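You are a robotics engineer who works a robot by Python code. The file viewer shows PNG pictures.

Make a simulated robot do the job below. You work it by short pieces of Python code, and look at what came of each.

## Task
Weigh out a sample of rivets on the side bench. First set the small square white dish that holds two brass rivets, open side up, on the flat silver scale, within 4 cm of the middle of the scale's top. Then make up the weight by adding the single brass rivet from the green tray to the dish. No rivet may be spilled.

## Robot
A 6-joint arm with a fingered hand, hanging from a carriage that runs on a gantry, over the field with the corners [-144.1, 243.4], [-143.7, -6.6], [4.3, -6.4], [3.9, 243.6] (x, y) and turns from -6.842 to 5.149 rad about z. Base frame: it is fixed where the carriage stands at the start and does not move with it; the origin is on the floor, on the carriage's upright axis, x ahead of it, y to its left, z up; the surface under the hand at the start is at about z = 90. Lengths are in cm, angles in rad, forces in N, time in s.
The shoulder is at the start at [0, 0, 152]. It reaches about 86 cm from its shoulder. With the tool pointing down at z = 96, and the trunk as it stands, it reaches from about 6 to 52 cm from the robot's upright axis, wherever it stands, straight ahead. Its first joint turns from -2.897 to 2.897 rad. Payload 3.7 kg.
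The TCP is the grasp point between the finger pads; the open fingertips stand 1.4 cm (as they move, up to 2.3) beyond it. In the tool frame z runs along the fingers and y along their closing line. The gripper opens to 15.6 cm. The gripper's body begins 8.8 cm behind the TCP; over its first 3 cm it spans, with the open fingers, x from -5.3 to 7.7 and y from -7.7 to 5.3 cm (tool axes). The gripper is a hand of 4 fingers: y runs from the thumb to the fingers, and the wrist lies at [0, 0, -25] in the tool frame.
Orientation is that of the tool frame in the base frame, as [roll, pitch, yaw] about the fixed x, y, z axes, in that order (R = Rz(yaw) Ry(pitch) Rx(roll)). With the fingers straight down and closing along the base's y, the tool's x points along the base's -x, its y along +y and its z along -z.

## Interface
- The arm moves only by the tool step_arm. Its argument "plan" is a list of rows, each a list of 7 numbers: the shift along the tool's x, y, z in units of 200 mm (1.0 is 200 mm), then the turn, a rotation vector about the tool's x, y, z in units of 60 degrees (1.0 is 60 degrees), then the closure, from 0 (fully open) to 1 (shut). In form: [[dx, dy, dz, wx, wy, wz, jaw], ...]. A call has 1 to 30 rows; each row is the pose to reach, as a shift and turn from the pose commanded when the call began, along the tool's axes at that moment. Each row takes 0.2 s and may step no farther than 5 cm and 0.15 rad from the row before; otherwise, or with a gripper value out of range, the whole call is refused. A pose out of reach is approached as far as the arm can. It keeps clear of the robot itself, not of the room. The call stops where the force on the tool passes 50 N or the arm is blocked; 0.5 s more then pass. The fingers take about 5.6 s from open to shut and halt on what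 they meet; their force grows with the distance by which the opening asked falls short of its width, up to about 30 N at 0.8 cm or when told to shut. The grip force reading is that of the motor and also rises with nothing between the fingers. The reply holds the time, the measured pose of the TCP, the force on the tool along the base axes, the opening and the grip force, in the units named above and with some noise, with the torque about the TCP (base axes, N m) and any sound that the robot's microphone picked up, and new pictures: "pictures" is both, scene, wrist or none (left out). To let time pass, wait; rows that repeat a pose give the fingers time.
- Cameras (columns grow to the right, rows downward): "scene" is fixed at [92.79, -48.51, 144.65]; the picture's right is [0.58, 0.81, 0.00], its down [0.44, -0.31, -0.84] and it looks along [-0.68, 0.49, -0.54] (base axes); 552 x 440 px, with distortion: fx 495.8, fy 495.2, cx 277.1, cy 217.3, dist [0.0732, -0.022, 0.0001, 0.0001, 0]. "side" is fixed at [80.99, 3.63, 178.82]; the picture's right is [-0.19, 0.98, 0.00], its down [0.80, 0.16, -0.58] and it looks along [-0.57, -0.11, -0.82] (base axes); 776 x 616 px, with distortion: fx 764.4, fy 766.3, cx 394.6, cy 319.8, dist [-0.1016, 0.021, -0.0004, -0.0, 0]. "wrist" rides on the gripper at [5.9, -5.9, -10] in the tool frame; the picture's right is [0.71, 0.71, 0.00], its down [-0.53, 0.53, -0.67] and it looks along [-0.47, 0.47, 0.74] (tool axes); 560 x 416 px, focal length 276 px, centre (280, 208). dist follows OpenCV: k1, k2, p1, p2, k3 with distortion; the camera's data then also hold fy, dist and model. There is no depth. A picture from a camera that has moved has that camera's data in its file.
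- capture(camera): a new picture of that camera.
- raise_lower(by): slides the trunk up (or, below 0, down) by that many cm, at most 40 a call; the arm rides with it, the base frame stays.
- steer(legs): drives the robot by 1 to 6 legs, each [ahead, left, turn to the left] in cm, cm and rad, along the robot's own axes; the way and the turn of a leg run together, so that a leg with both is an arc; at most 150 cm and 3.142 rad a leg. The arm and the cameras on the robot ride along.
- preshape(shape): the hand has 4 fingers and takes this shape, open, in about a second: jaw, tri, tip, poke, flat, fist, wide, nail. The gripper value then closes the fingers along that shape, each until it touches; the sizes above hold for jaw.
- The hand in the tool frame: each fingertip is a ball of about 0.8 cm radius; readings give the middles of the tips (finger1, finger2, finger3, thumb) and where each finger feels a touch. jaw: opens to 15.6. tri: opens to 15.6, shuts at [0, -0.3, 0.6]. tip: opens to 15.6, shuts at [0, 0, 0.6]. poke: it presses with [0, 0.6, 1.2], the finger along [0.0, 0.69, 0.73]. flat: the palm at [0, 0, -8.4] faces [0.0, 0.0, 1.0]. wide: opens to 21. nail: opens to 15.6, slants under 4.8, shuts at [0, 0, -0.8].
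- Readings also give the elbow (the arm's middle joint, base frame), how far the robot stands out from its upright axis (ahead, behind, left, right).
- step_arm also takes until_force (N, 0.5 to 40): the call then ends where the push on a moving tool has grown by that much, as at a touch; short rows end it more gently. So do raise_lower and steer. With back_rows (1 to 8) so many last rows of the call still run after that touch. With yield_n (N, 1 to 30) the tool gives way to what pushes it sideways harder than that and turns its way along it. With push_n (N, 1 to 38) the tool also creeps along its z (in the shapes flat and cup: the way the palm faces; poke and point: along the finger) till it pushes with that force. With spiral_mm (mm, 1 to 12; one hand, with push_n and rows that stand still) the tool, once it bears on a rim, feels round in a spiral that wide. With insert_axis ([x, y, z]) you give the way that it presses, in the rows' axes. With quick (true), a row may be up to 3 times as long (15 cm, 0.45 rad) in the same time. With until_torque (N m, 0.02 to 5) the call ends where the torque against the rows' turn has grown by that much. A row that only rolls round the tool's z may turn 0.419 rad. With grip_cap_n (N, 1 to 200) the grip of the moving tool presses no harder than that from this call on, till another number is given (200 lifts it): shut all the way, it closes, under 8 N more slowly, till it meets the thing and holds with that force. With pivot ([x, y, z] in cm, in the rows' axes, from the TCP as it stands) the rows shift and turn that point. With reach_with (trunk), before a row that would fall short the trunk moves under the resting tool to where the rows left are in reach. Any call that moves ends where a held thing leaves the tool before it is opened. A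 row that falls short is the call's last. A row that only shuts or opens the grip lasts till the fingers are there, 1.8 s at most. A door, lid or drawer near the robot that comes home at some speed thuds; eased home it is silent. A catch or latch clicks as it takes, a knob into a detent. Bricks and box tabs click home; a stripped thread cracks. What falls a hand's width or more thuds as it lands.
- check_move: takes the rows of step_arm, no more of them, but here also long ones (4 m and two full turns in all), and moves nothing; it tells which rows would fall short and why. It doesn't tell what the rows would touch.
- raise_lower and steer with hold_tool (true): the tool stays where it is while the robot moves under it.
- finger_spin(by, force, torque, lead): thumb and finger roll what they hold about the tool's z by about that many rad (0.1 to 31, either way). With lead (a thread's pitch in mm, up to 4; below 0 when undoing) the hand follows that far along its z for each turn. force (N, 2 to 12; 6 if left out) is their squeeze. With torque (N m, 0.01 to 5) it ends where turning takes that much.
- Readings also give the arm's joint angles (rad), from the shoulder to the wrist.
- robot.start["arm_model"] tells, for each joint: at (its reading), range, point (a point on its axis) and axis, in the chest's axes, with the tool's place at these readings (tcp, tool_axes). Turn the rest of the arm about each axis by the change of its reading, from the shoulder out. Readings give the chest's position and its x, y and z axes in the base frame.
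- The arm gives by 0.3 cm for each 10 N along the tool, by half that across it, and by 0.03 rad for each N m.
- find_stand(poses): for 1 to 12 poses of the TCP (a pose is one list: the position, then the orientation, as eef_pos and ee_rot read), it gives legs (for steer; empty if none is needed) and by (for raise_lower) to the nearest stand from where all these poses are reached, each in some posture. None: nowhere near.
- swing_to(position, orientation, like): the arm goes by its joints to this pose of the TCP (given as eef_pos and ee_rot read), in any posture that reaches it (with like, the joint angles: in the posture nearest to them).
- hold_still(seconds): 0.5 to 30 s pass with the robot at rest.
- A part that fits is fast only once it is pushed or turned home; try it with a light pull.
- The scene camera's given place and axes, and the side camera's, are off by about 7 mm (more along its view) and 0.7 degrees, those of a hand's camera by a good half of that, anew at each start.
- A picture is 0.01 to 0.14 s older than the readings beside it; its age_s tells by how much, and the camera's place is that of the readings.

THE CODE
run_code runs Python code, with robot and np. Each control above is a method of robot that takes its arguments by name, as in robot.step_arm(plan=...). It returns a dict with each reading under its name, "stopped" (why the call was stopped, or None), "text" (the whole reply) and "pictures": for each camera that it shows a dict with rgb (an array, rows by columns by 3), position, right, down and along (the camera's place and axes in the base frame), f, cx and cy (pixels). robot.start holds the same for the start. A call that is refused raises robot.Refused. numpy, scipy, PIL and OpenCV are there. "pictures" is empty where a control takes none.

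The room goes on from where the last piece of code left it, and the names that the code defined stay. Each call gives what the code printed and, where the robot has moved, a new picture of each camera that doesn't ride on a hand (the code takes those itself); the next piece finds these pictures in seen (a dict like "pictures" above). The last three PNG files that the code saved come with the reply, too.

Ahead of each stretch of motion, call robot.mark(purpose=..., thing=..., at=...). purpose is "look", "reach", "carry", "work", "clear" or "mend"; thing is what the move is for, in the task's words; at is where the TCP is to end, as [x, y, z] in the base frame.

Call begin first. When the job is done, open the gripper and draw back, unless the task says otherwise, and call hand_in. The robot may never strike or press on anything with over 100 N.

Request:
begin()

```text
The code runs in /workdir/runs/start0.
t: 0.0
eef_pos: [38.49, -21.15, 98.81]
ee_rot: [3.141, 0.0, 3.141]
contact_force: [-0.7, 0.1, 0.4]
wrist_torque: [-0.03, 0.02, 0.0]
finger_gap: 15.59
grip_force: 0.1
shape: jaw
fingertips: [[8.59, 0.02, 0.63], [0.0, 8.7, 0.54], [-8.55, 0.02, 0.63], [0.03, -8.57, 0.53]]
joint angles: [0.503, 0.424, 0.0, 1.328, 0.002, -1.752, -2.075]
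elbow: [14.5, -8.08, 122.5]
trunk travel left (down, up): [-58.7, 9.2]
robot x, y, heading: [-0.17, -0.19, -0.003]
stands out: [47.9, 9.4, 9.4, 30.7]
chest position: [0.0, -0.19, 152.01]
chest axes: [[1.0, 0.0, 0.0], [0.0, 1.0, 0.0], [0.0, 0.0, 1.0]]
at 0 s; pictures: scene, side
```

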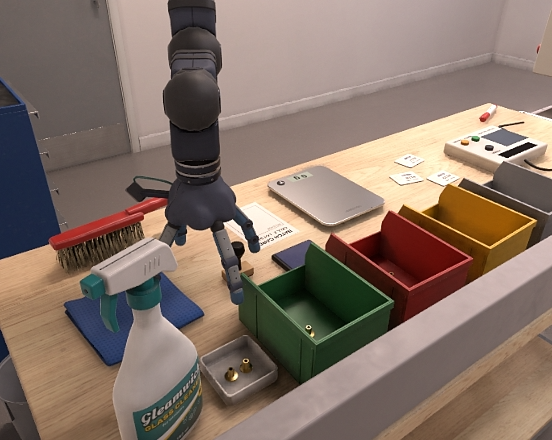

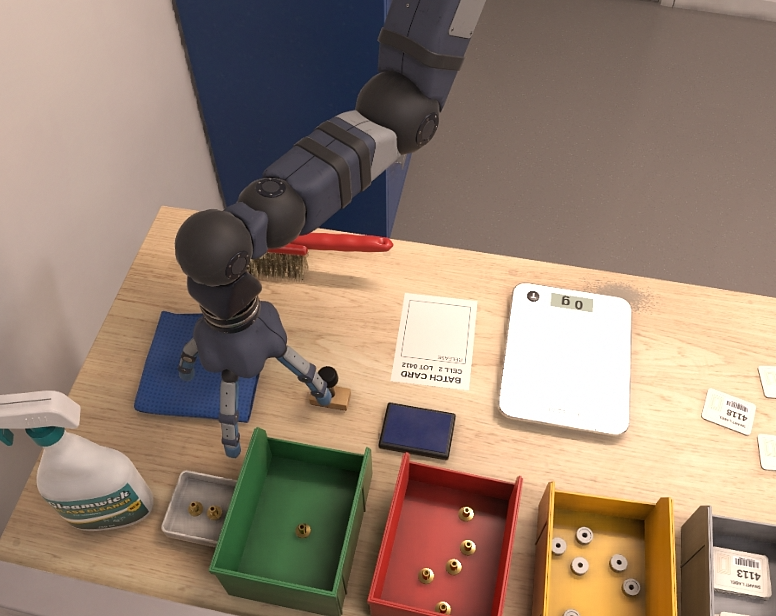

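```python
import numpy as np, cv2
from PIL import Image
s=robot.start
print(s.keys())
for k,v in s.items():
    if k not in('pictures','text'): print(k,v)
for k,p in s['pictures'].items():
    print(k,{a:(b if a!='rgb' else b.shape) for a,b in p.items()})
w=robot.capture(camera='wrist')
print(w.keys())
pw=w['pictures']['wrist']
print({a:(b if a!='rgb' else b.shape) for a,b in pw.items()})
Image.fromarray(pw['rgb']).resize((1120,832),Image.LANCZOS).save('w0.png')
def crop(p,box,sc,name):
    im=Image.fromarray(p['rgb']).crop(box); im=im.resize((im.width*sc,im.height*sc),Image.BICUBIC); im.save(name)
crop(s['pictures']['scene'],(180,230,410,420),5,'c1.png')
crop(s['pictures']['side'],(140,410,390,616),5,'c2.png')
```

```text
dict_keys(['stopped', 'text', 't', 'eef_pos', 'ee_rot', 'contact_force', 'wrist_torque', 'finger_gap', 'grip_force', 'shape', 'fingertips', 'joint angles', 'elbow', 'trunk travel left (down, up)', 'robot x, y, heading', 'stands out', 'chest position', 'chest axes', 'pictures', 'arm_model'])
stopped None
t 0.0
eef_pos [38.49, -21.15, 98.81]
ee_rot [3.141, 0.0, 3.141]
contact_force [-0.7, 0.1, 0.4]
wrist_torque [-0.03, 0.02, 0.0]
finger_gap 15.59
grip_force 0.1
shape jaw
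fingertips [[8.59, 0.02, 0.63], [0.0, 8.7, 0.54], [-8.55, 0.02, 0.63], [0.03, -8.57, 0.53]]
joint angles [0.503, 0.424, 0.0, 1.328, 0.002, -1.752, -2.075]
elbow [14.5, -8.08, 122.5]
trunk travel left (down, up) [-58.7, 9.2]
robot x, y, heading [-0.17, -0.19, -0.003]
stands out [47.9, 9.4, 9.4, 30.7]
chest position [0.0, -0.19, 152.01]
chest axes [[1.0, 0.0, 0.0], [0.0, 1.0, 0.0], [0.0, 0.0, 1.0]]
arm_model {'at': [0.50318, 0.42377, 0.0, 1.32767, 0.00192, -1.75144, -2.07589], 'range': [[-2.86234, 2.86234], [-1.15192, 2.16421], [0.0, 0.0], [0.03491, 2.56563], [-1.46608, 1.46608], [-2.00713, 2.00713], [-3.00197, 3.00197]], 'point': [[0.0, 0.0, 9.84], [0.0, 0.0, 0.0], [3.67, -2.02, -9.28], [15.03, -8.27, -29.49], [32.17, -17.71, -29.49], [38.46, -21.19, -28.17], [38.46, -21.19, -35.17]], 'axis': [[0.0, 0.0, -1.0], [-0.4823, -0.876, 0.0], [0.0, 0.0, 0.0], [-0.4823, -0.876, 0.0], [0.1575, -0.0867, -0.9837], [-0.4839, -0.8751, -0.0003], [0.0002, 0.0003, -1.0]], 'slides': [False, False, False, False, False, False, False], 'tcp': [38.47, -21.18, -53.21], 'tool_axes': [[-1.0, 0.0, -0.0002], [0.0, 1.0, 0.0003], [0.0002, 0.0003, -1.0]]}
scene {'position': array([ 92.79, -48.51, 144.65]), 'right': array([0.5832, 0.8123, 0.    ]), 'down': array([ 0.4374, -0.314 , -0.8426]), 'along': array([-0.6845,  0.4914, -0.5385]), 'f': 495.8, 'cx': 277.1, 'cy': 217.3, 'fy': 495.2, 'dist': array([ 0.0732, -0.022 ,  0.0001,  0.0001,  0.    ]), 'model': 'radial', 'age_s': 0.044, 'rgb': (440, 552, 3)}
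wrist {'position': array([ 32.52, -27.03, 108.71]), 'right': array([-7.070e-01,  7.072e-01,  7.000e-04]), 'down': array([0.5264, 0.5257, 0.6684]), 'along': array([ 0.4724,  0.4729, -0.7438]), 'f': 276.1, 'cx': 280.0, 'cy': 208.0, 'age_s': 0.013, 'rgb': (416, 560, 3)}
side {'position': array([ 80.99,   3.63, 178.82]), 'right': array([-0.1922,  0.9813,  0.    ]), 'down': array([ 0.8002,  0.1568, -0.5788]), 'along': array([-0.5681, -0.1113, -0.8154]), 'f': 764.4, 'cx': 394.6, 'cy': 319.8, 'fy': 766.3, 'dist': array([-0.1016,  0.021 , -0.0004, -0.    ,  0.    ]), 'model': 'radial', 'age_s': 0.02, 'rgb': (616, 776, 3)}
dict_keys(['stopped', 'text', 'taken', 'pictures'])
{'position': array([ 32.52, -27.03, 108.71]), 'right': array([-7.070e-01,  7.072e-01,  7.000e-04]), 'down': array([0.5264, 0.5257, 0.6684]), 'along': array([ 0.4724,  0.4729, -0.7438]), 'f': 276.1, 'cx': 280.0, 'cy': 208.0, 'age_s': 0.013, 'rgb': (416, 560, 3)}
at 0 s; pictures: w0.png, c1.png, c2.png
```

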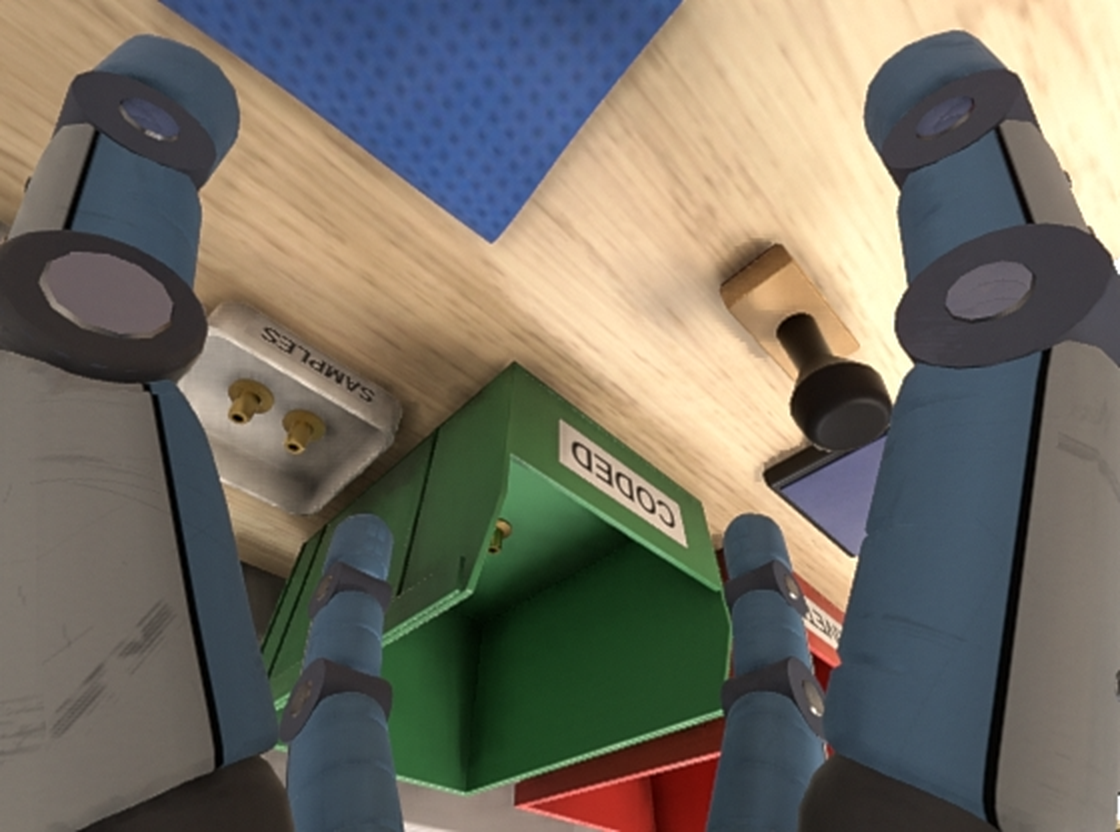

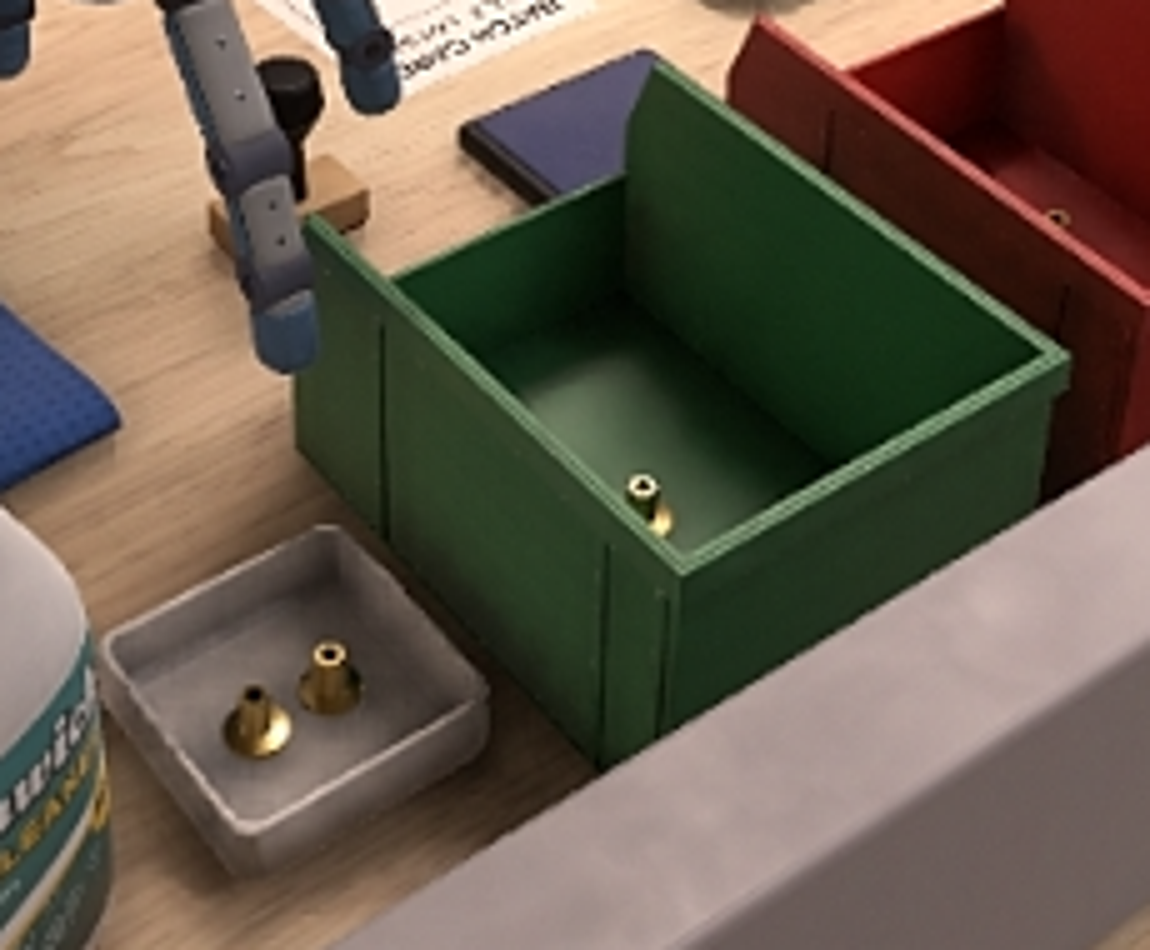

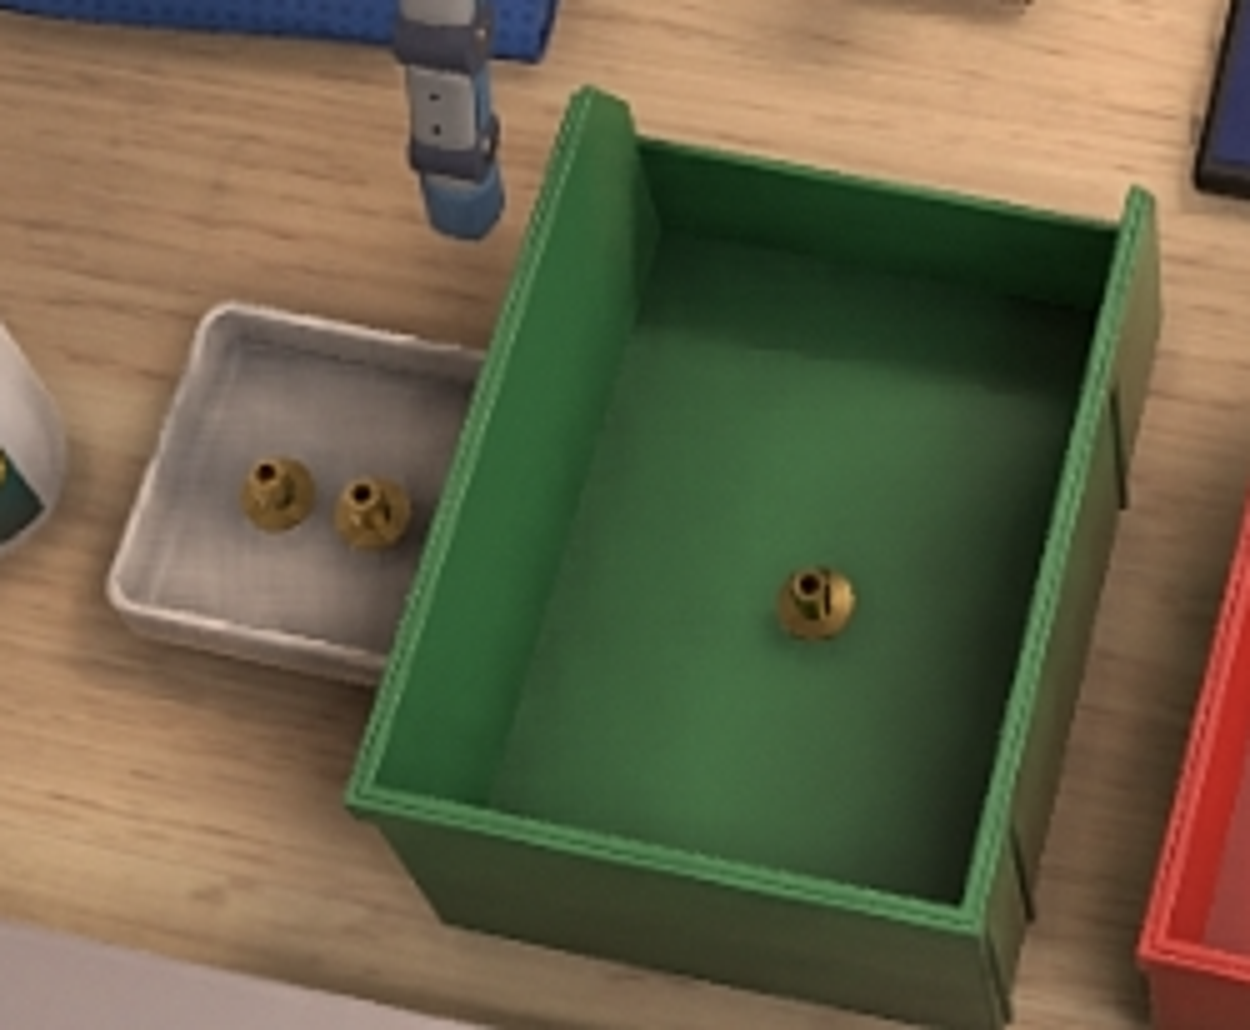

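```python
from scipy.spatial.transform import Rotation as Ro
from scipy.optimize import least_squares
P0={k:v for k,v in s['pictures'].items()}; P0['wrist']=pw
def KD(p):
    K=np.array([[p['f'],0,p['cx']],[0,p.get('fy',p['f']),p['cy']],[0,0,1.]]); return K,np.array(p.get('dist',np.zeros(5)),float)
def RM(p): return np.array([p['right'],p['down'],p['along']])
def ray(p,uv):
    K,D=KD(p); n=cv2.undistortPoints(np.array([[uv]],float),K,D)[0,0]
    d=RM(p).T@np.array([n[0],n[1],1]); return np.array(p['position'],float),d/np.linalg.norm(d)
def proj(p,X):
    K,D=KD(p); X=np.atleast_2d(X).astype(float); c=(X-p['position'])@RM(p).T
    return cv2.projectPoints(c,np.zeros(3),np.zeros(3),K,D)[0][:,0]
def onz(p,uv,z):
    o,d=ray(p,uv); return o+d*(z-o[2])/d[2]
def tri(obs):
    A=np.zeros((3,3));b=np.zeros(3)
    for p,uv in obs:
        o,d=ray(p,uv); M=np.eye(3)-np.outer(d,d); A+=M;b+=M@o
    X=np.linalg.solve(A,b)
    return X.round(2),[ (proj(p,X)[0]-uv).round(1).tolist() for p,uv in obs]
def un(box,sc):
    return lambda u,v:np.array([box[0]+(u+.5)/sc-.5,box[1]+(v+.5)/sc-.5])
A=un((180,230),5);B=un((140,410),5);W=un((0,0),2)
sc,sd,wr=P0['scene'],P0['side'],P0['wrist']
pts={
'riv1top':[(sc,A(254,693)),(sd,B(266,472)),(wr,W(240,417))],
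'riv2top':[(sc,A(330,654)),(sd,B(362,493)),(wr,W(296,448))],
'riv3top':[(sc,A(643,485)),(sd,B(809,584)),(wr,W(494,550))],
'trayFL top':[(sc,A(313,216)),(sd,B(585,90)),(wr,W(468,594))],
'trayFR top':[(sc,A(660,62)),(sd,B(1140,188))],
'trayBL top':[(sc,A(682,575)),(sd,B(347,802))],
'trayBR top':[(sc,A(1068,354)),(sd,B(980,930)),(wr,W(467,795))],
'trayFL bot':[(sc,A(297,448)),(wr,W(514,362))],
'dish FL':[(sc,A(103,643)),(sd,B(215,308))],
'dish BL':[(sc,A(243,830)),(sd,B(113,600))],
'dish BR':[(sc,A(487,690)),(wr,W(312,513))],
'dish FR':[(sc,A(328,527)),(wr,W(397,425))],
'cloth':[(sc,A(121,422)),(sd,B(543,60)),(wr,W(493,242))],
'tip3':[(sc,A(287,345)),(sd,B(464,205))],
}
for k,o in pts.items(): print(k,*tri(o))
crop(sc,(250,150,400,240),7,'c1.png')
crop(sd,(480,270,660,450),6,'c2.png')
crop(sc,(60,200,300,440),5,'c3.png')
```

```text
riv1top [ 52.09 -26.5   91.98] [[3.1, -4.7], [1.8, 2.8], [-9.3, -7.8]]
riv2top [ 52.09 -24.08  91.98] [[3.0, -5.1], [1.7, 2.6], [-8.5, -7.7]]
riv3top [ 51.93 -13.16  91.86] [[1.8, -4.8], [0.8, 1.2], [-5.1, -5.8]]
trayFL top [ 44.33 -19.61 100.12] [[1.6, -5.1], [1.2, 1.6], [-9.2, -10.6]]
trayFR top [43.76 -6.76 99.11] [[-0.9, -0.6], [0.4, 1.4]]
trayBL top [ 61.03 -20.07  99.42] [[-0.9, -0.6], [0.2, 1.1]]
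trayBR top [60.91 -6.34 99.84] [[1.1, -4.1], [1.0, 0.0], [-3.7, -4.9]]
trayFL bot [ 43.37 -19.57  90.  ] [[4.0, -3.5], [-6.2, -7.9]]
dish FL [ 47.98 -29.56  91.48] [[-1.3, -0.9], [0.5, 1.6]]
dish BL [ 55.53 -29.51  91.44] [[-0.7, -0.5], [0.2, 0.8]]
dish BR [ 55.77 -21.22  91.84] [[4.4, -3.9], [-5.4, -6.1]]
dish FR [ 48.21 -21.5   91.68] [[4.0, -3.2], [-5.8, -6.9]]
cloth [ 39.6  -23.76  90.76] [[3.3, -4.6], [0.2, 3.1], [-7.1, -11.9]]
tip3 [ 46.53 -22.42  97.45] [[-1.0, -0.7], [0.5, 1.4]]
at 0 s; pictures: c1.png, c2.png, c3.png
```

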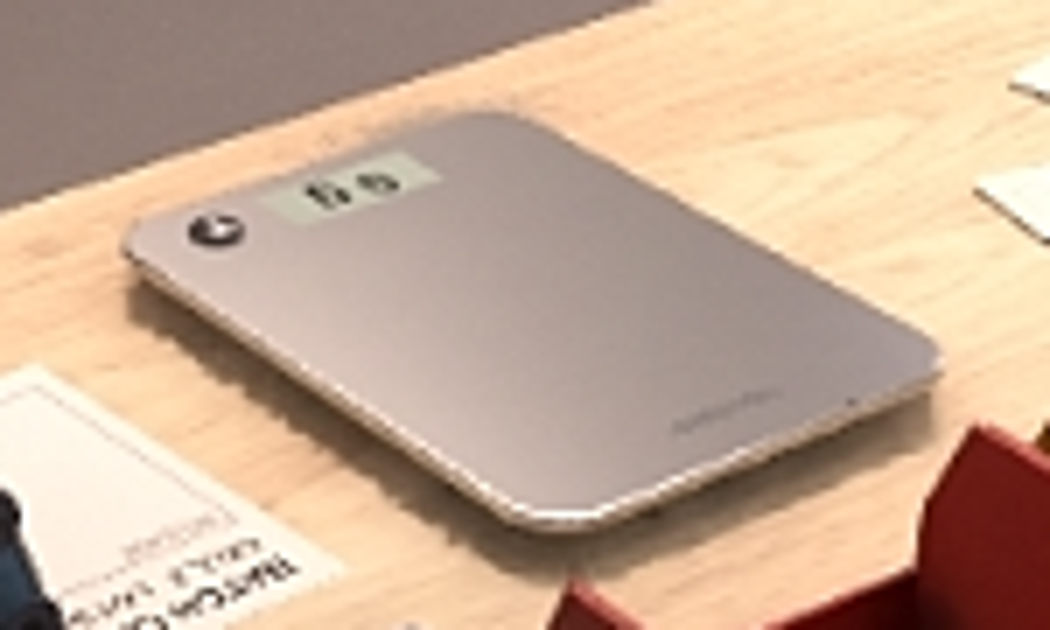

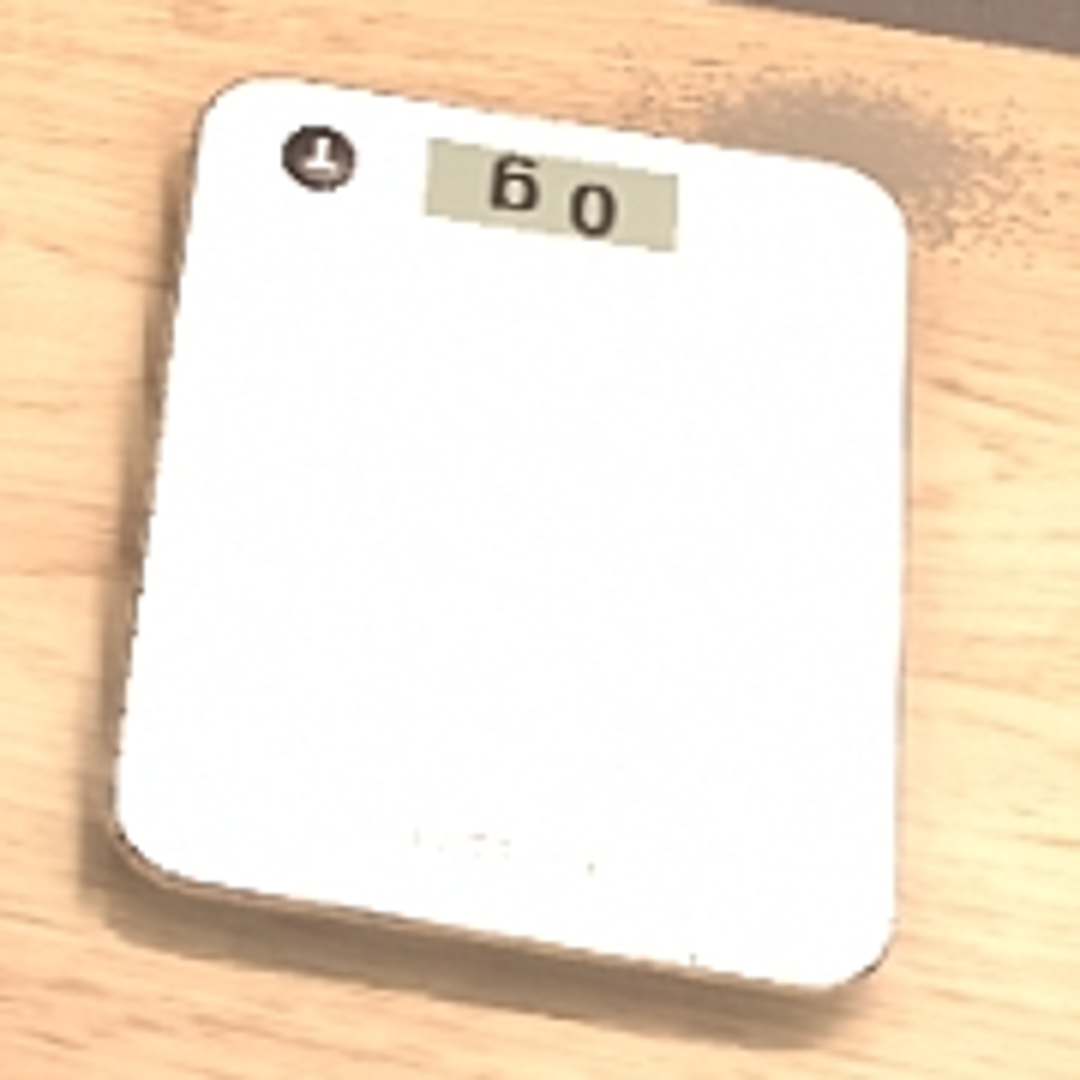

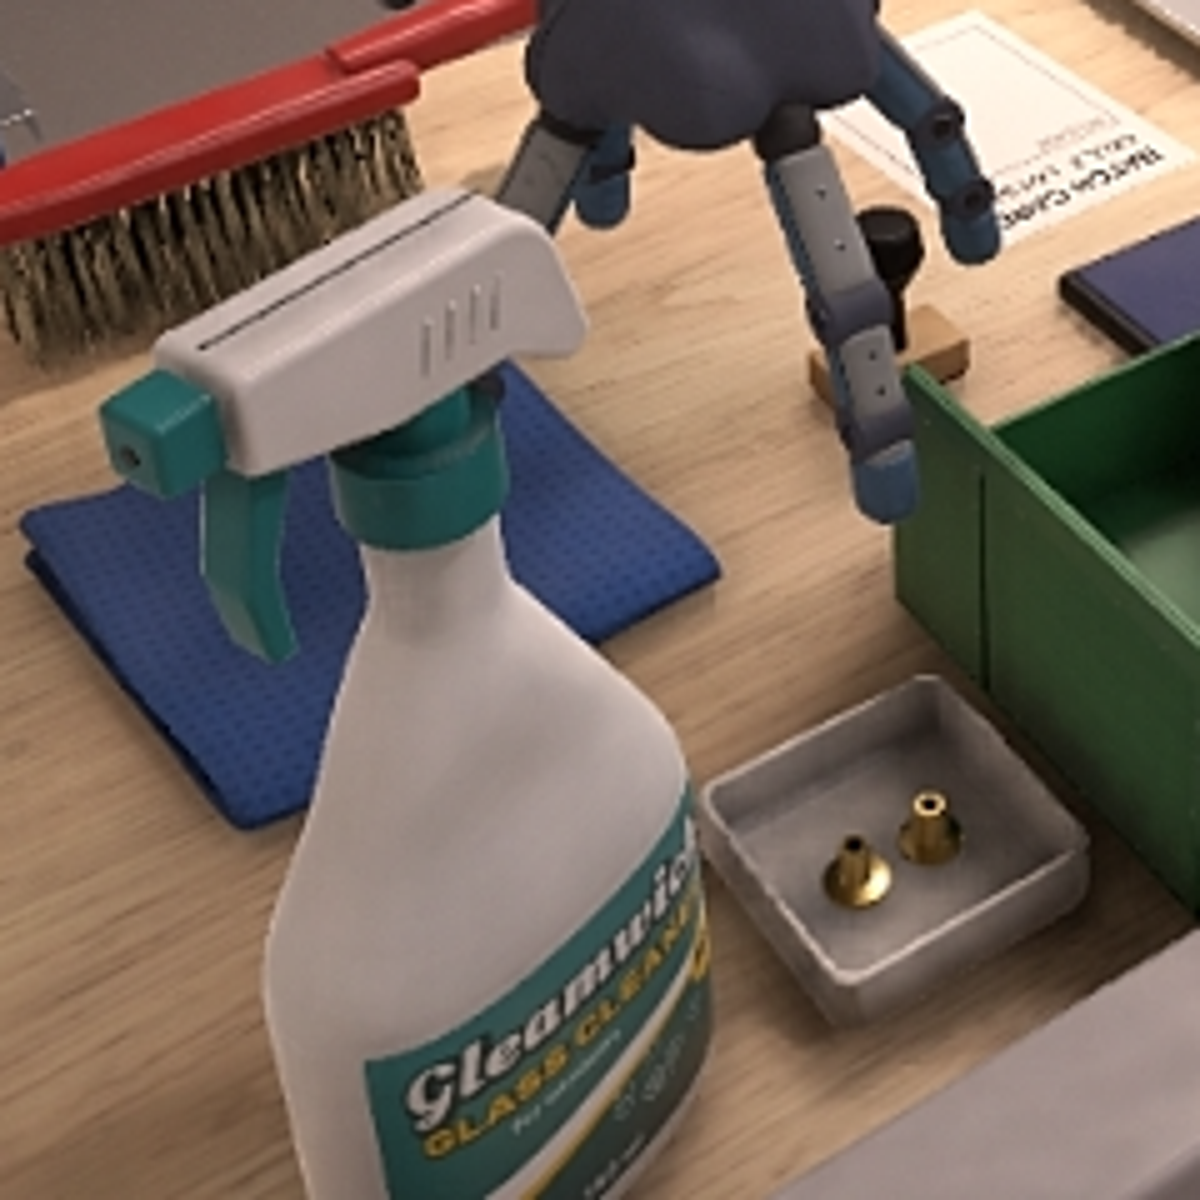

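```python
def Rt(r): return Ro.from_euler('xyz',r['ee_rot']).as_matrix()
def tipsW(r): return np.array(r['eef_pos'])+np.array(r['fingertips'])@Rt(r).T
def show(p,box,k,name,pts=None,lines=None,circ=None,gam=1.0):
    im=Image.fromarray(p['rgb']).crop(box); im=np.array(im.resize((im.width*k,im.height*k),Image.BICUBIC))
    if gam!=1: im=(255*(im/255.)**gam).astype(np.uint8)
    f=lambda uv:(int(round((uv[0]-box[0]+.5)*k-.5)),int(round((uv[1]-box[1]+.5)*k-.5)))
    if pts is not None:
        for uv in proj(p,pts): cv2.drawMarker(im,f(uv),(255,0,255),cv2.MARKER_CROSS,14,1)
    if lines is not None:
        for L in lines:
            q=[f(u) for u in proj(p,np.array(L))]
            for a,b in zip(q[:-1],q[1:]): cv2.line(im,a,b,(0,255,255),1,cv2.LINE_AA)
    if circ is not None:
        for X,r in circ:
            d=(np.array(X)-p['position'])@p['along']
            cv2.circle(im,f(proj(p,X)[0]),int(r*p['f']/d*k),(255,255,0),1,cv2.LINE_AA)
    Image.fromarray(im).save(name)
T0=tipsW(s);print(T0)
show(sc,(150,190,280,320),8,'c1.png',T0,circ=[(t,.8) for t in T0])
show(sd,(165,330,355,470),6,'c2.png',T0,circ=[(t,.8) for t in T0])
show(wr,(130,220,430,340),4,'c3.png',T0,circ=[(t,.8) for t in T0])
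```

```text
[[ 29.90001358 -21.12453574  98.18001196]
 [ 38.49515627 -12.44968302  98.27515618]
 [ 47.04001057 -21.13469382  98.18001196]
 [ 38.45492115 -29.7196651   98.27492105]]
at 0 s; pictures: c1.png, c2.png, c3.png
```

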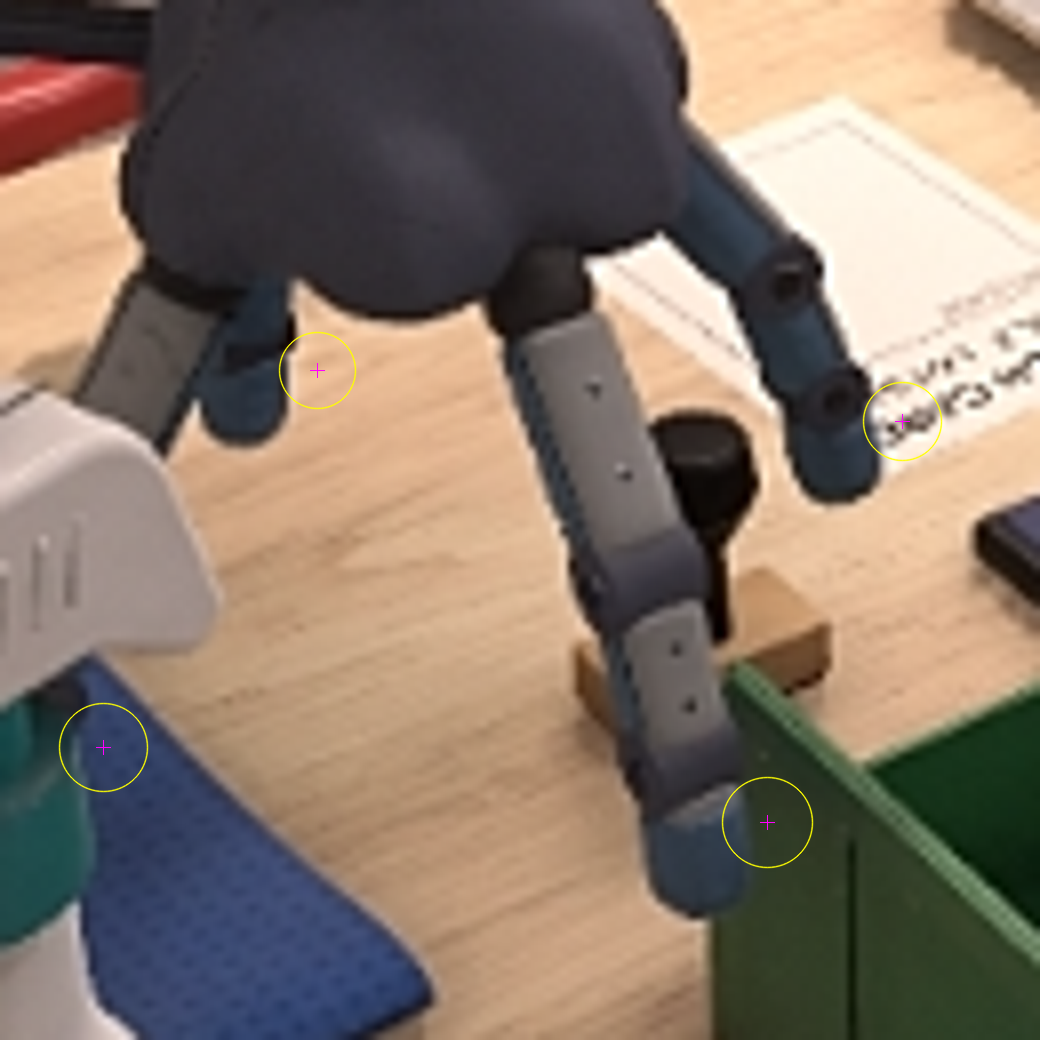

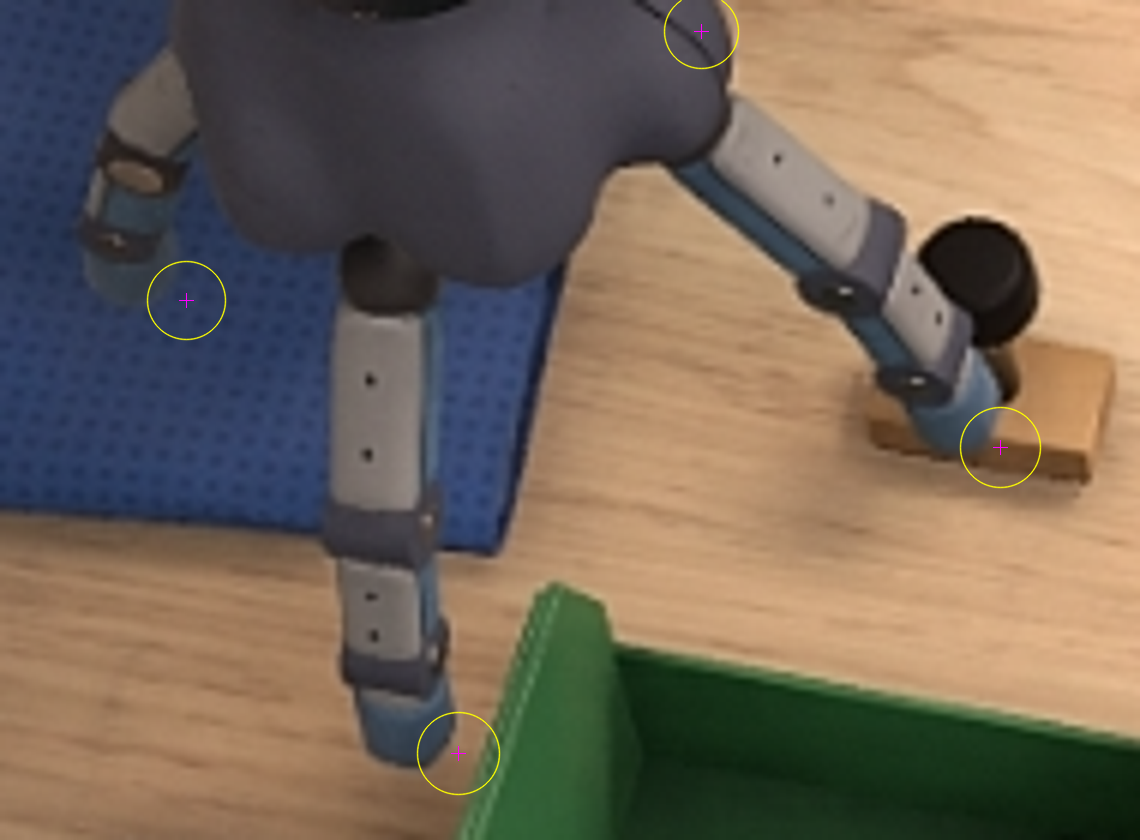

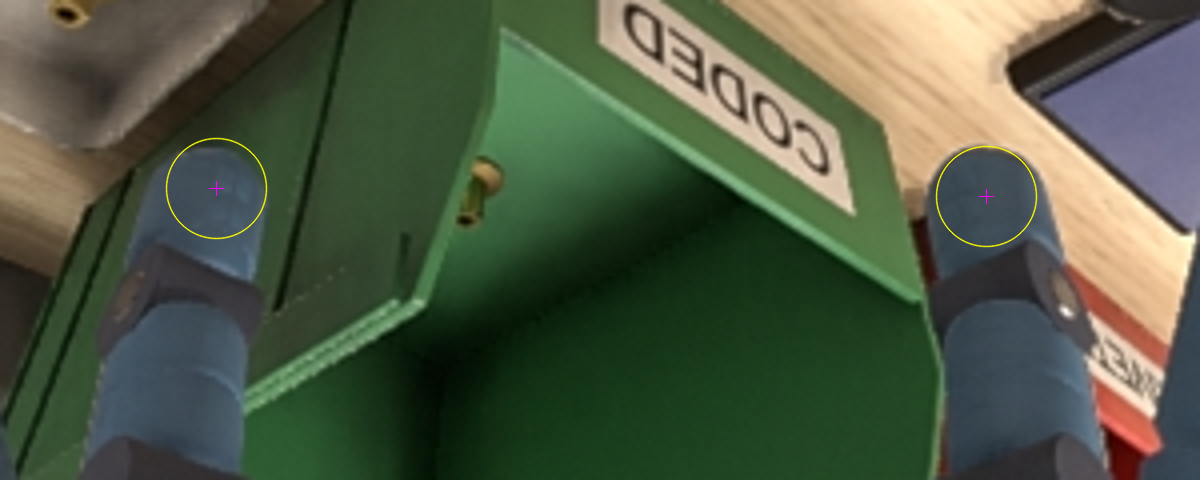

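```python
A8=un((150,190),8);B6=un((165,330),6);W4=un((130,220),4)
As=un((250,150),7);Bs=un((480,270),6);Ab=un((60,200),5)
# views: name -> (camera kind, picture)
V={'sc':('scene',sc),'sd':('side',sd),'w0':('wrist',wr)}
known=[('sc',A8(244,404),T0[0]),('sc',A8(836,461),T0[1]),('sc',A8(697,869),T0[2]),
('sd',B6(128,268),T0[3]),('sd',B6(953,416),T0[1]),('sd',B6(406,725),T0[2]),
('w0',W4(209,195),T0[2]),('w0',W4(987,197),T0[1])]
free={
'riv1top':[('sc',A(254,693)),('sd',B(266,472)),('w0',W(240,417))],
'riv2top':[('sc',A(330,654)),('sd',B(362,493)),('w0',W(296,448))],
'riv3top':[('sc',A(643,485)),('sd',B(809,584)),('w0',W4(469,218))],
'riv1fl':[('sc',A(257,732)),('sd',B(278,494)),('w0',W(251,398))],
'riv2fl':[('sc',A(331,688)),('sd',B(372,513)),('w0',W(304,428))],
'riv3fl':[('sd',B(817,603)),('w0',W4(481,178))],
'trayFLtop':[('sc',A(313,216)),('sd',B(585,90)),('w0',W4(415,302))],
'trayFRtop':[('sc',A(660,62)),('sd',B(1140,188))],
'trayBLtop':[('sc',A(682,575)),('sd',B(347,802))],
'trayBRtop':[('sc',A(1068,354)),('sd',B(980,930))],
'trayBRtopin':[('sc',A(1042,352)),('sd',B(962,908)),('w0',W(467,793))],
'trayFLbot':[('sc',A(297,448)),('w0',W(514,362))],
'cloth':[('sc',A(121,422)),('sd',B(543,60)),('w0',W(493,242))],
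'tare':[('sc',As(216,230)),('sd',Bs(319,158))],
'lcd1':[('sc',As(262,200)),('sd',Bs(430,138))],
'lcd2':[('sc',As(402,150)),('sd',Bs(679,175))],
'lcd3':[('sc',As(443,176)),('sd',Bs(677,252))],
'lcd4':[('sc',As(302,226)),('sd',Bs(425,213))],
'card1':[('sc',As(33,365)),('sd',np.array([477.,300]))],
'card2':[('sc',As(348,575)),('sd',np.array([469.5,389.5]))],
'stampknob':[('sc',A8(700,437)),('sd',B6(975,268)),('w0',W(846,422))],
}
def adj(p,x):
    q=dict(p); M=RM(p)
    q['position']=np.array(p['position'])+M.T@x[:3]
    M2=Ro.from_rotvec(x[3:]).as_matrix().T@M
    q['right'],q['down'],q['along']=M2
    return q
kinds=['scene','side','wrist']
def BA(verbose=True):
    names=list(free); X0=[tri([(V[v][1],uv) for v,uv in free[n]])[0] for n in names]
    sig={'scene':np.array([.45,.45,.8,.008,.008,.008]),'side':np.array([.45,.45,.8,.008,.008,.008]),'wrist':np.array([.25,.25,.4,.005,.005,.005])}
    wv=[v for v in V if V[v][0]=='wrist']
    def cams(x):
        C={k:x[6*i:6*i+6] for i,k in enumerate(kinds)}
        E={v:x[18+6*i:24+6*i] for i,v in enumerate(wv)}
        return C,E,{v:adj(V[v][1],C[V[v][0]]+(E[v] if v in E else 0)) for v in V}
    n0=18+6*len(wv)
    def res(x):
        C,E,Q=cams(x); r=[C[k]/sig[k] for k in kinds]+[E[v]/np.array([.04,.04,.04,.001,.001,.001]) for v in wv]
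        for v,uv,X in known: r.append((proj(Q[v],X)[0]-uv)/(1.2 if V[v][0]=='wrist' else .7))
        for i,n in enumerate(names):
            for v,uv in free[n]: r.append((proj(Q[v],x[n0+3*i:n0+3+3*i])[0]-uv)/.6)
        return np.concatenate(r)
    o=least_squares(res,np.r_[np.zeros(n0),np.ravel(X0)],loss='soft_l1')
    C,E,Q=cams(o.x); X={n:o.x[n0+3*i:n0+3+3*i] for i,n in enumerate(names)}
    if verbose:
        for k in C: print(k,C[k].round(3))
        for n in names: print(n,X[n].round(2),[(proj(Q[v],X[n])[0]-uv).round(1).tolist() for v,uv in free[n]])
        print([(v,(proj(Q[v],Xk)[0]-uv).round(1).tolist()) for v,uv,Xk in known])
    return C,Q,X
C,Q,X=BA()
qs,qd,qw=Q['sc'],Q['sd'],Q['w0']
for k,o in {'dish FL':[(qs,A(103,643)),(qd,B(215,308))],'dish BL':[(qs,A(243,830)),(qd,B(113,600))],'dish BR':[(qs,A(487,690)),(qw,W(312,513))],'dish FR':[(qs,A(328,527)),(qw,W(397,425))]}.items(): print(k,*tri(o))
show(qd,(0,370,200,560),6,'c1.png')
```

```text
scene [ 0.499 -0.143  0.912  0.008  0.009 -0.001]
side [ 0.39  -0.141  0.928 -0.01   0.005  0.001]
wrist [ 0.124 -0.031  0.086  0.001 -0.001  0.01 ]
riv1top [ 52.11 -25.61  91.93] [[-0.3, 0.2], [0.2, -0.0], [0.0, 0.2]]
riv2top [ 52.16 -23.18  91.94] [[0.0, -0.2], [0.2, 0.1], [-0.2, -0.1]]
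riv3top [ 52.13 -12.25  91.79] [[-0.1, 0.2], [0.2, -0.1], [-0.1, 0.1]]
riv1fl [ 52.22 -25.63  90.63] [[-0.3, -0.3], [-0.4, 0.4], [0.2, 0.0]]
riv2fl [ 52.21 -23.22  90.69] [[0.0, -0.2], [-0.2, 0.2], [0.1, -0.1]]
riv3fl [ 52.08 -12.12  90.46] [[0.8, -0.2], [-0.8, -0.1]]
trayFLtop [ 44.63 -18.66 100.04] [[-0.2, -0.4], [-0.1, 0.4], [0.0, -0.0]]
trayFRtop [ 44.5   -5.76 100.01] [[-0.1, -0.0], [0.0, 0.1]]
trayBLtop [ 61.26 -18.89 100.03] [[-0.1, -0.0], [0.0, 0.1]]
trayBRtop [61.17 -5.53 99.99] [[0.0, 0.0], [-0.0, -0.0]]
trayBRtopin [60.78 -6.01 99.99] [[0.5, 0.2], [-0.1, -0.3], [0.0, -0.0]]
trayFLbot [ 43.36 -18.72  90.13] [[0.2, -0.2], [-0.1, -0.1]]
cloth [ 39.74 -22.78  90.69] [[0.4, -0.1], [-0.9, 0.1], [0.2, -0.1]]
tare [13.46 11.27 91.69] [[0.2, 0.1], [-0.1, -0.1]]
lcd1 [12.33 13.85 91.59] [[-0.2, -0.2], [0.1, 0.2]]
lcd2 [12.33 19.74 91.68] [[-0.2, -0.1], [0.0, 0.1]]
lcd3 [14.48 19.8  91.55] [[-0.0, -0.0], [0.0, 0.0]]
lcd4 [14.48 13.89 91.52] [[-0.1, -0.1], [0.0, 0.1]]
card1 [14.21  3.6  89.67] [[-0.0, -0.0], [0.0, 0.0]]
card2 [28.88  4.51 89.44] [[-0.1, -0.1], [0.0, 0.1]]
stampknob [ 34.32 -13.17  96.68] [[-0.1, 0.5], [-0.2, 0.2], [0.2, 0.1]]
[('sc', [0.2, 0.8]), ('sc', [0.4, 0.1]), ('sc', [0.0, 0.3]), ('sd', [0.5, -0.5]), ('sd', [0.0, -0.6]), ('sd', [0.0, -0.3]), ('w0', [0.1, 0.3]), ('w0', [-0.9, 0.0])]
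dish FL [ 48.49 -28.1   92.26] [[-0.1, -0.1], [0.1, 0.0]]
dish BL [ 55.87 -28.1   92.17] [[0.4, 0.3], [-0.1, -0.6]]
dish BR [ 55.7  -20.53  91.99] [[-0.1, 0.1], [0.1, 0.2]]
dish FR [ 48.17 -20.73  91.84] [[-0.4, 0.3], [0.5, 0.6]]
at 0 s; pictures: c1.png
```

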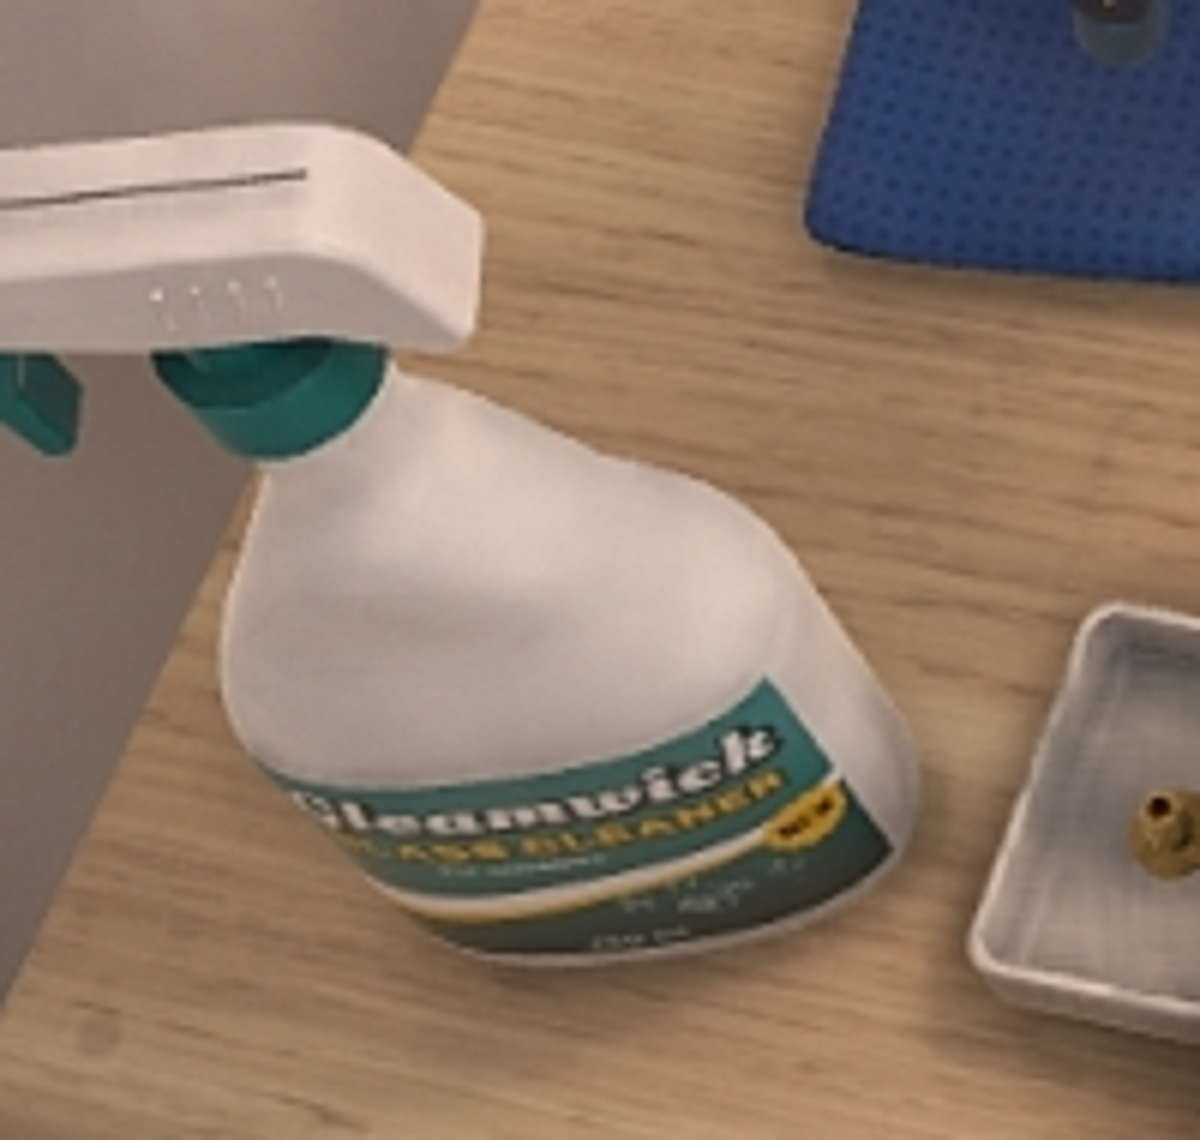

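```python
Bb=un((0,370),6)
for k,o in {'groove end':[(qs,Ab(474,196)),(qd,Bb(306,173))],
'head back low':[(qs,Ab(578,355)),(qd,Bb(462,348))],
'label TR':[(qs,Ab(689,780)),(qd,Bb(766,680))],
'rib4top':[(qs,Ab(495,283)),(qd,Bb(272,283))],
'rib1top':[(qs,Ab(425,325)),(qd,Bb(156,294))],
}.items(): print(k,*tri(o))
print('bottle base',[onz(qd,Bb(*u),90.5).round(1) for u in [(920,790),(895,865),(750,945),(520,965)]])
print('scale',[onz(qd,Bs(*u),91.8).round(1) for u in [(205,68),(912,172),(895,1000),(108,866)]])
print('scale',[onz(qs,As(*u),91.8).round(1) for u in [(100,232),(490,95),(968,358),(555,540)]])
# rail: front top edge as intersection of two planes
def plane(p,a,b):
    o,d1=ray(p,a);_,d2=ray(p,b);n=np.cross(d1,d2);n/=np.linalg.norm(n);return n,n@o
n1,d1=plane(qs,A(335,948),A(1148,447)); n2,d2=plane(qd,B(0,920),B(490,1028))
for y in(-30,-20,-10,0): print('rail',y,np.linalg.solve(np.array([n1,n2,[0,1,0]]),[d1,d2,y]).round(1))
def box(x0,x1,y0,y1,z): return [[x0,y0,z],[x1,y0,z],[x1,y1,z],[x0,y1,z],[x0,y0,z]]
L=[box(48.1,56.1,-28.4,-20.4,92.1),box(44.5,61.2,-18.8,-5.6,100)]
show(qs,(190,320,300,420),10,'c1.png',lines=L)
show(qd,(150,455,260,560),10,'c2.png',lines=L)
show(qw,(80,140,220,270),8,'c3.png',lines=L)
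```

```text
groove end [ 53.2  -33.65 116.71] [[-0.3, -0.2], [0.2, 0.3]]
head back low [ 53.85 -32.23 112.56] [[-0.4, -0.3], [0.2, 0.4]]
label TR [ 53.89 -30.93  99.48] [[-1.1, -0.8], [0.4, 1.3]]
rib4top [ 54.64 -34.01 115.63] [[-0.3, -0.2], [0.2, 0.2]]
rib1top [ 55.26 -35.67 115.76] [[-0.3, -0.2], [0.2, 0.2]]
bottle base [array([ 52.3, -31. ,  90.5]), array([ 53.9, -31. ,  90.5]), array([ 56.1, -33.3,  90.5]), array([ 57.5, -37.7,  90.5])]
scale [array([11.4,  8.3, 91.8]), array([11.2, 25.2, 91.8]), array([33.2, 25.2, 91.8]), array([33.1,  8.5, 91.8])]
scale [array([11.5,  8. , 91.8]), array([11.1, 24.7, 91.8]), array([33.2, 24.7, 91.8]), array([33.6,  8. , 91.8])]
rail -30 [ 65.2 -30.  100.6]
rail -20 [ 65.1 -20.  100.6]
rail -10 [ 65.1 -10.  100.6]
rail 0 [ 65.1   0.  100.6]
at 0 s; pictures: c1.png, c2.png, c3.png
```

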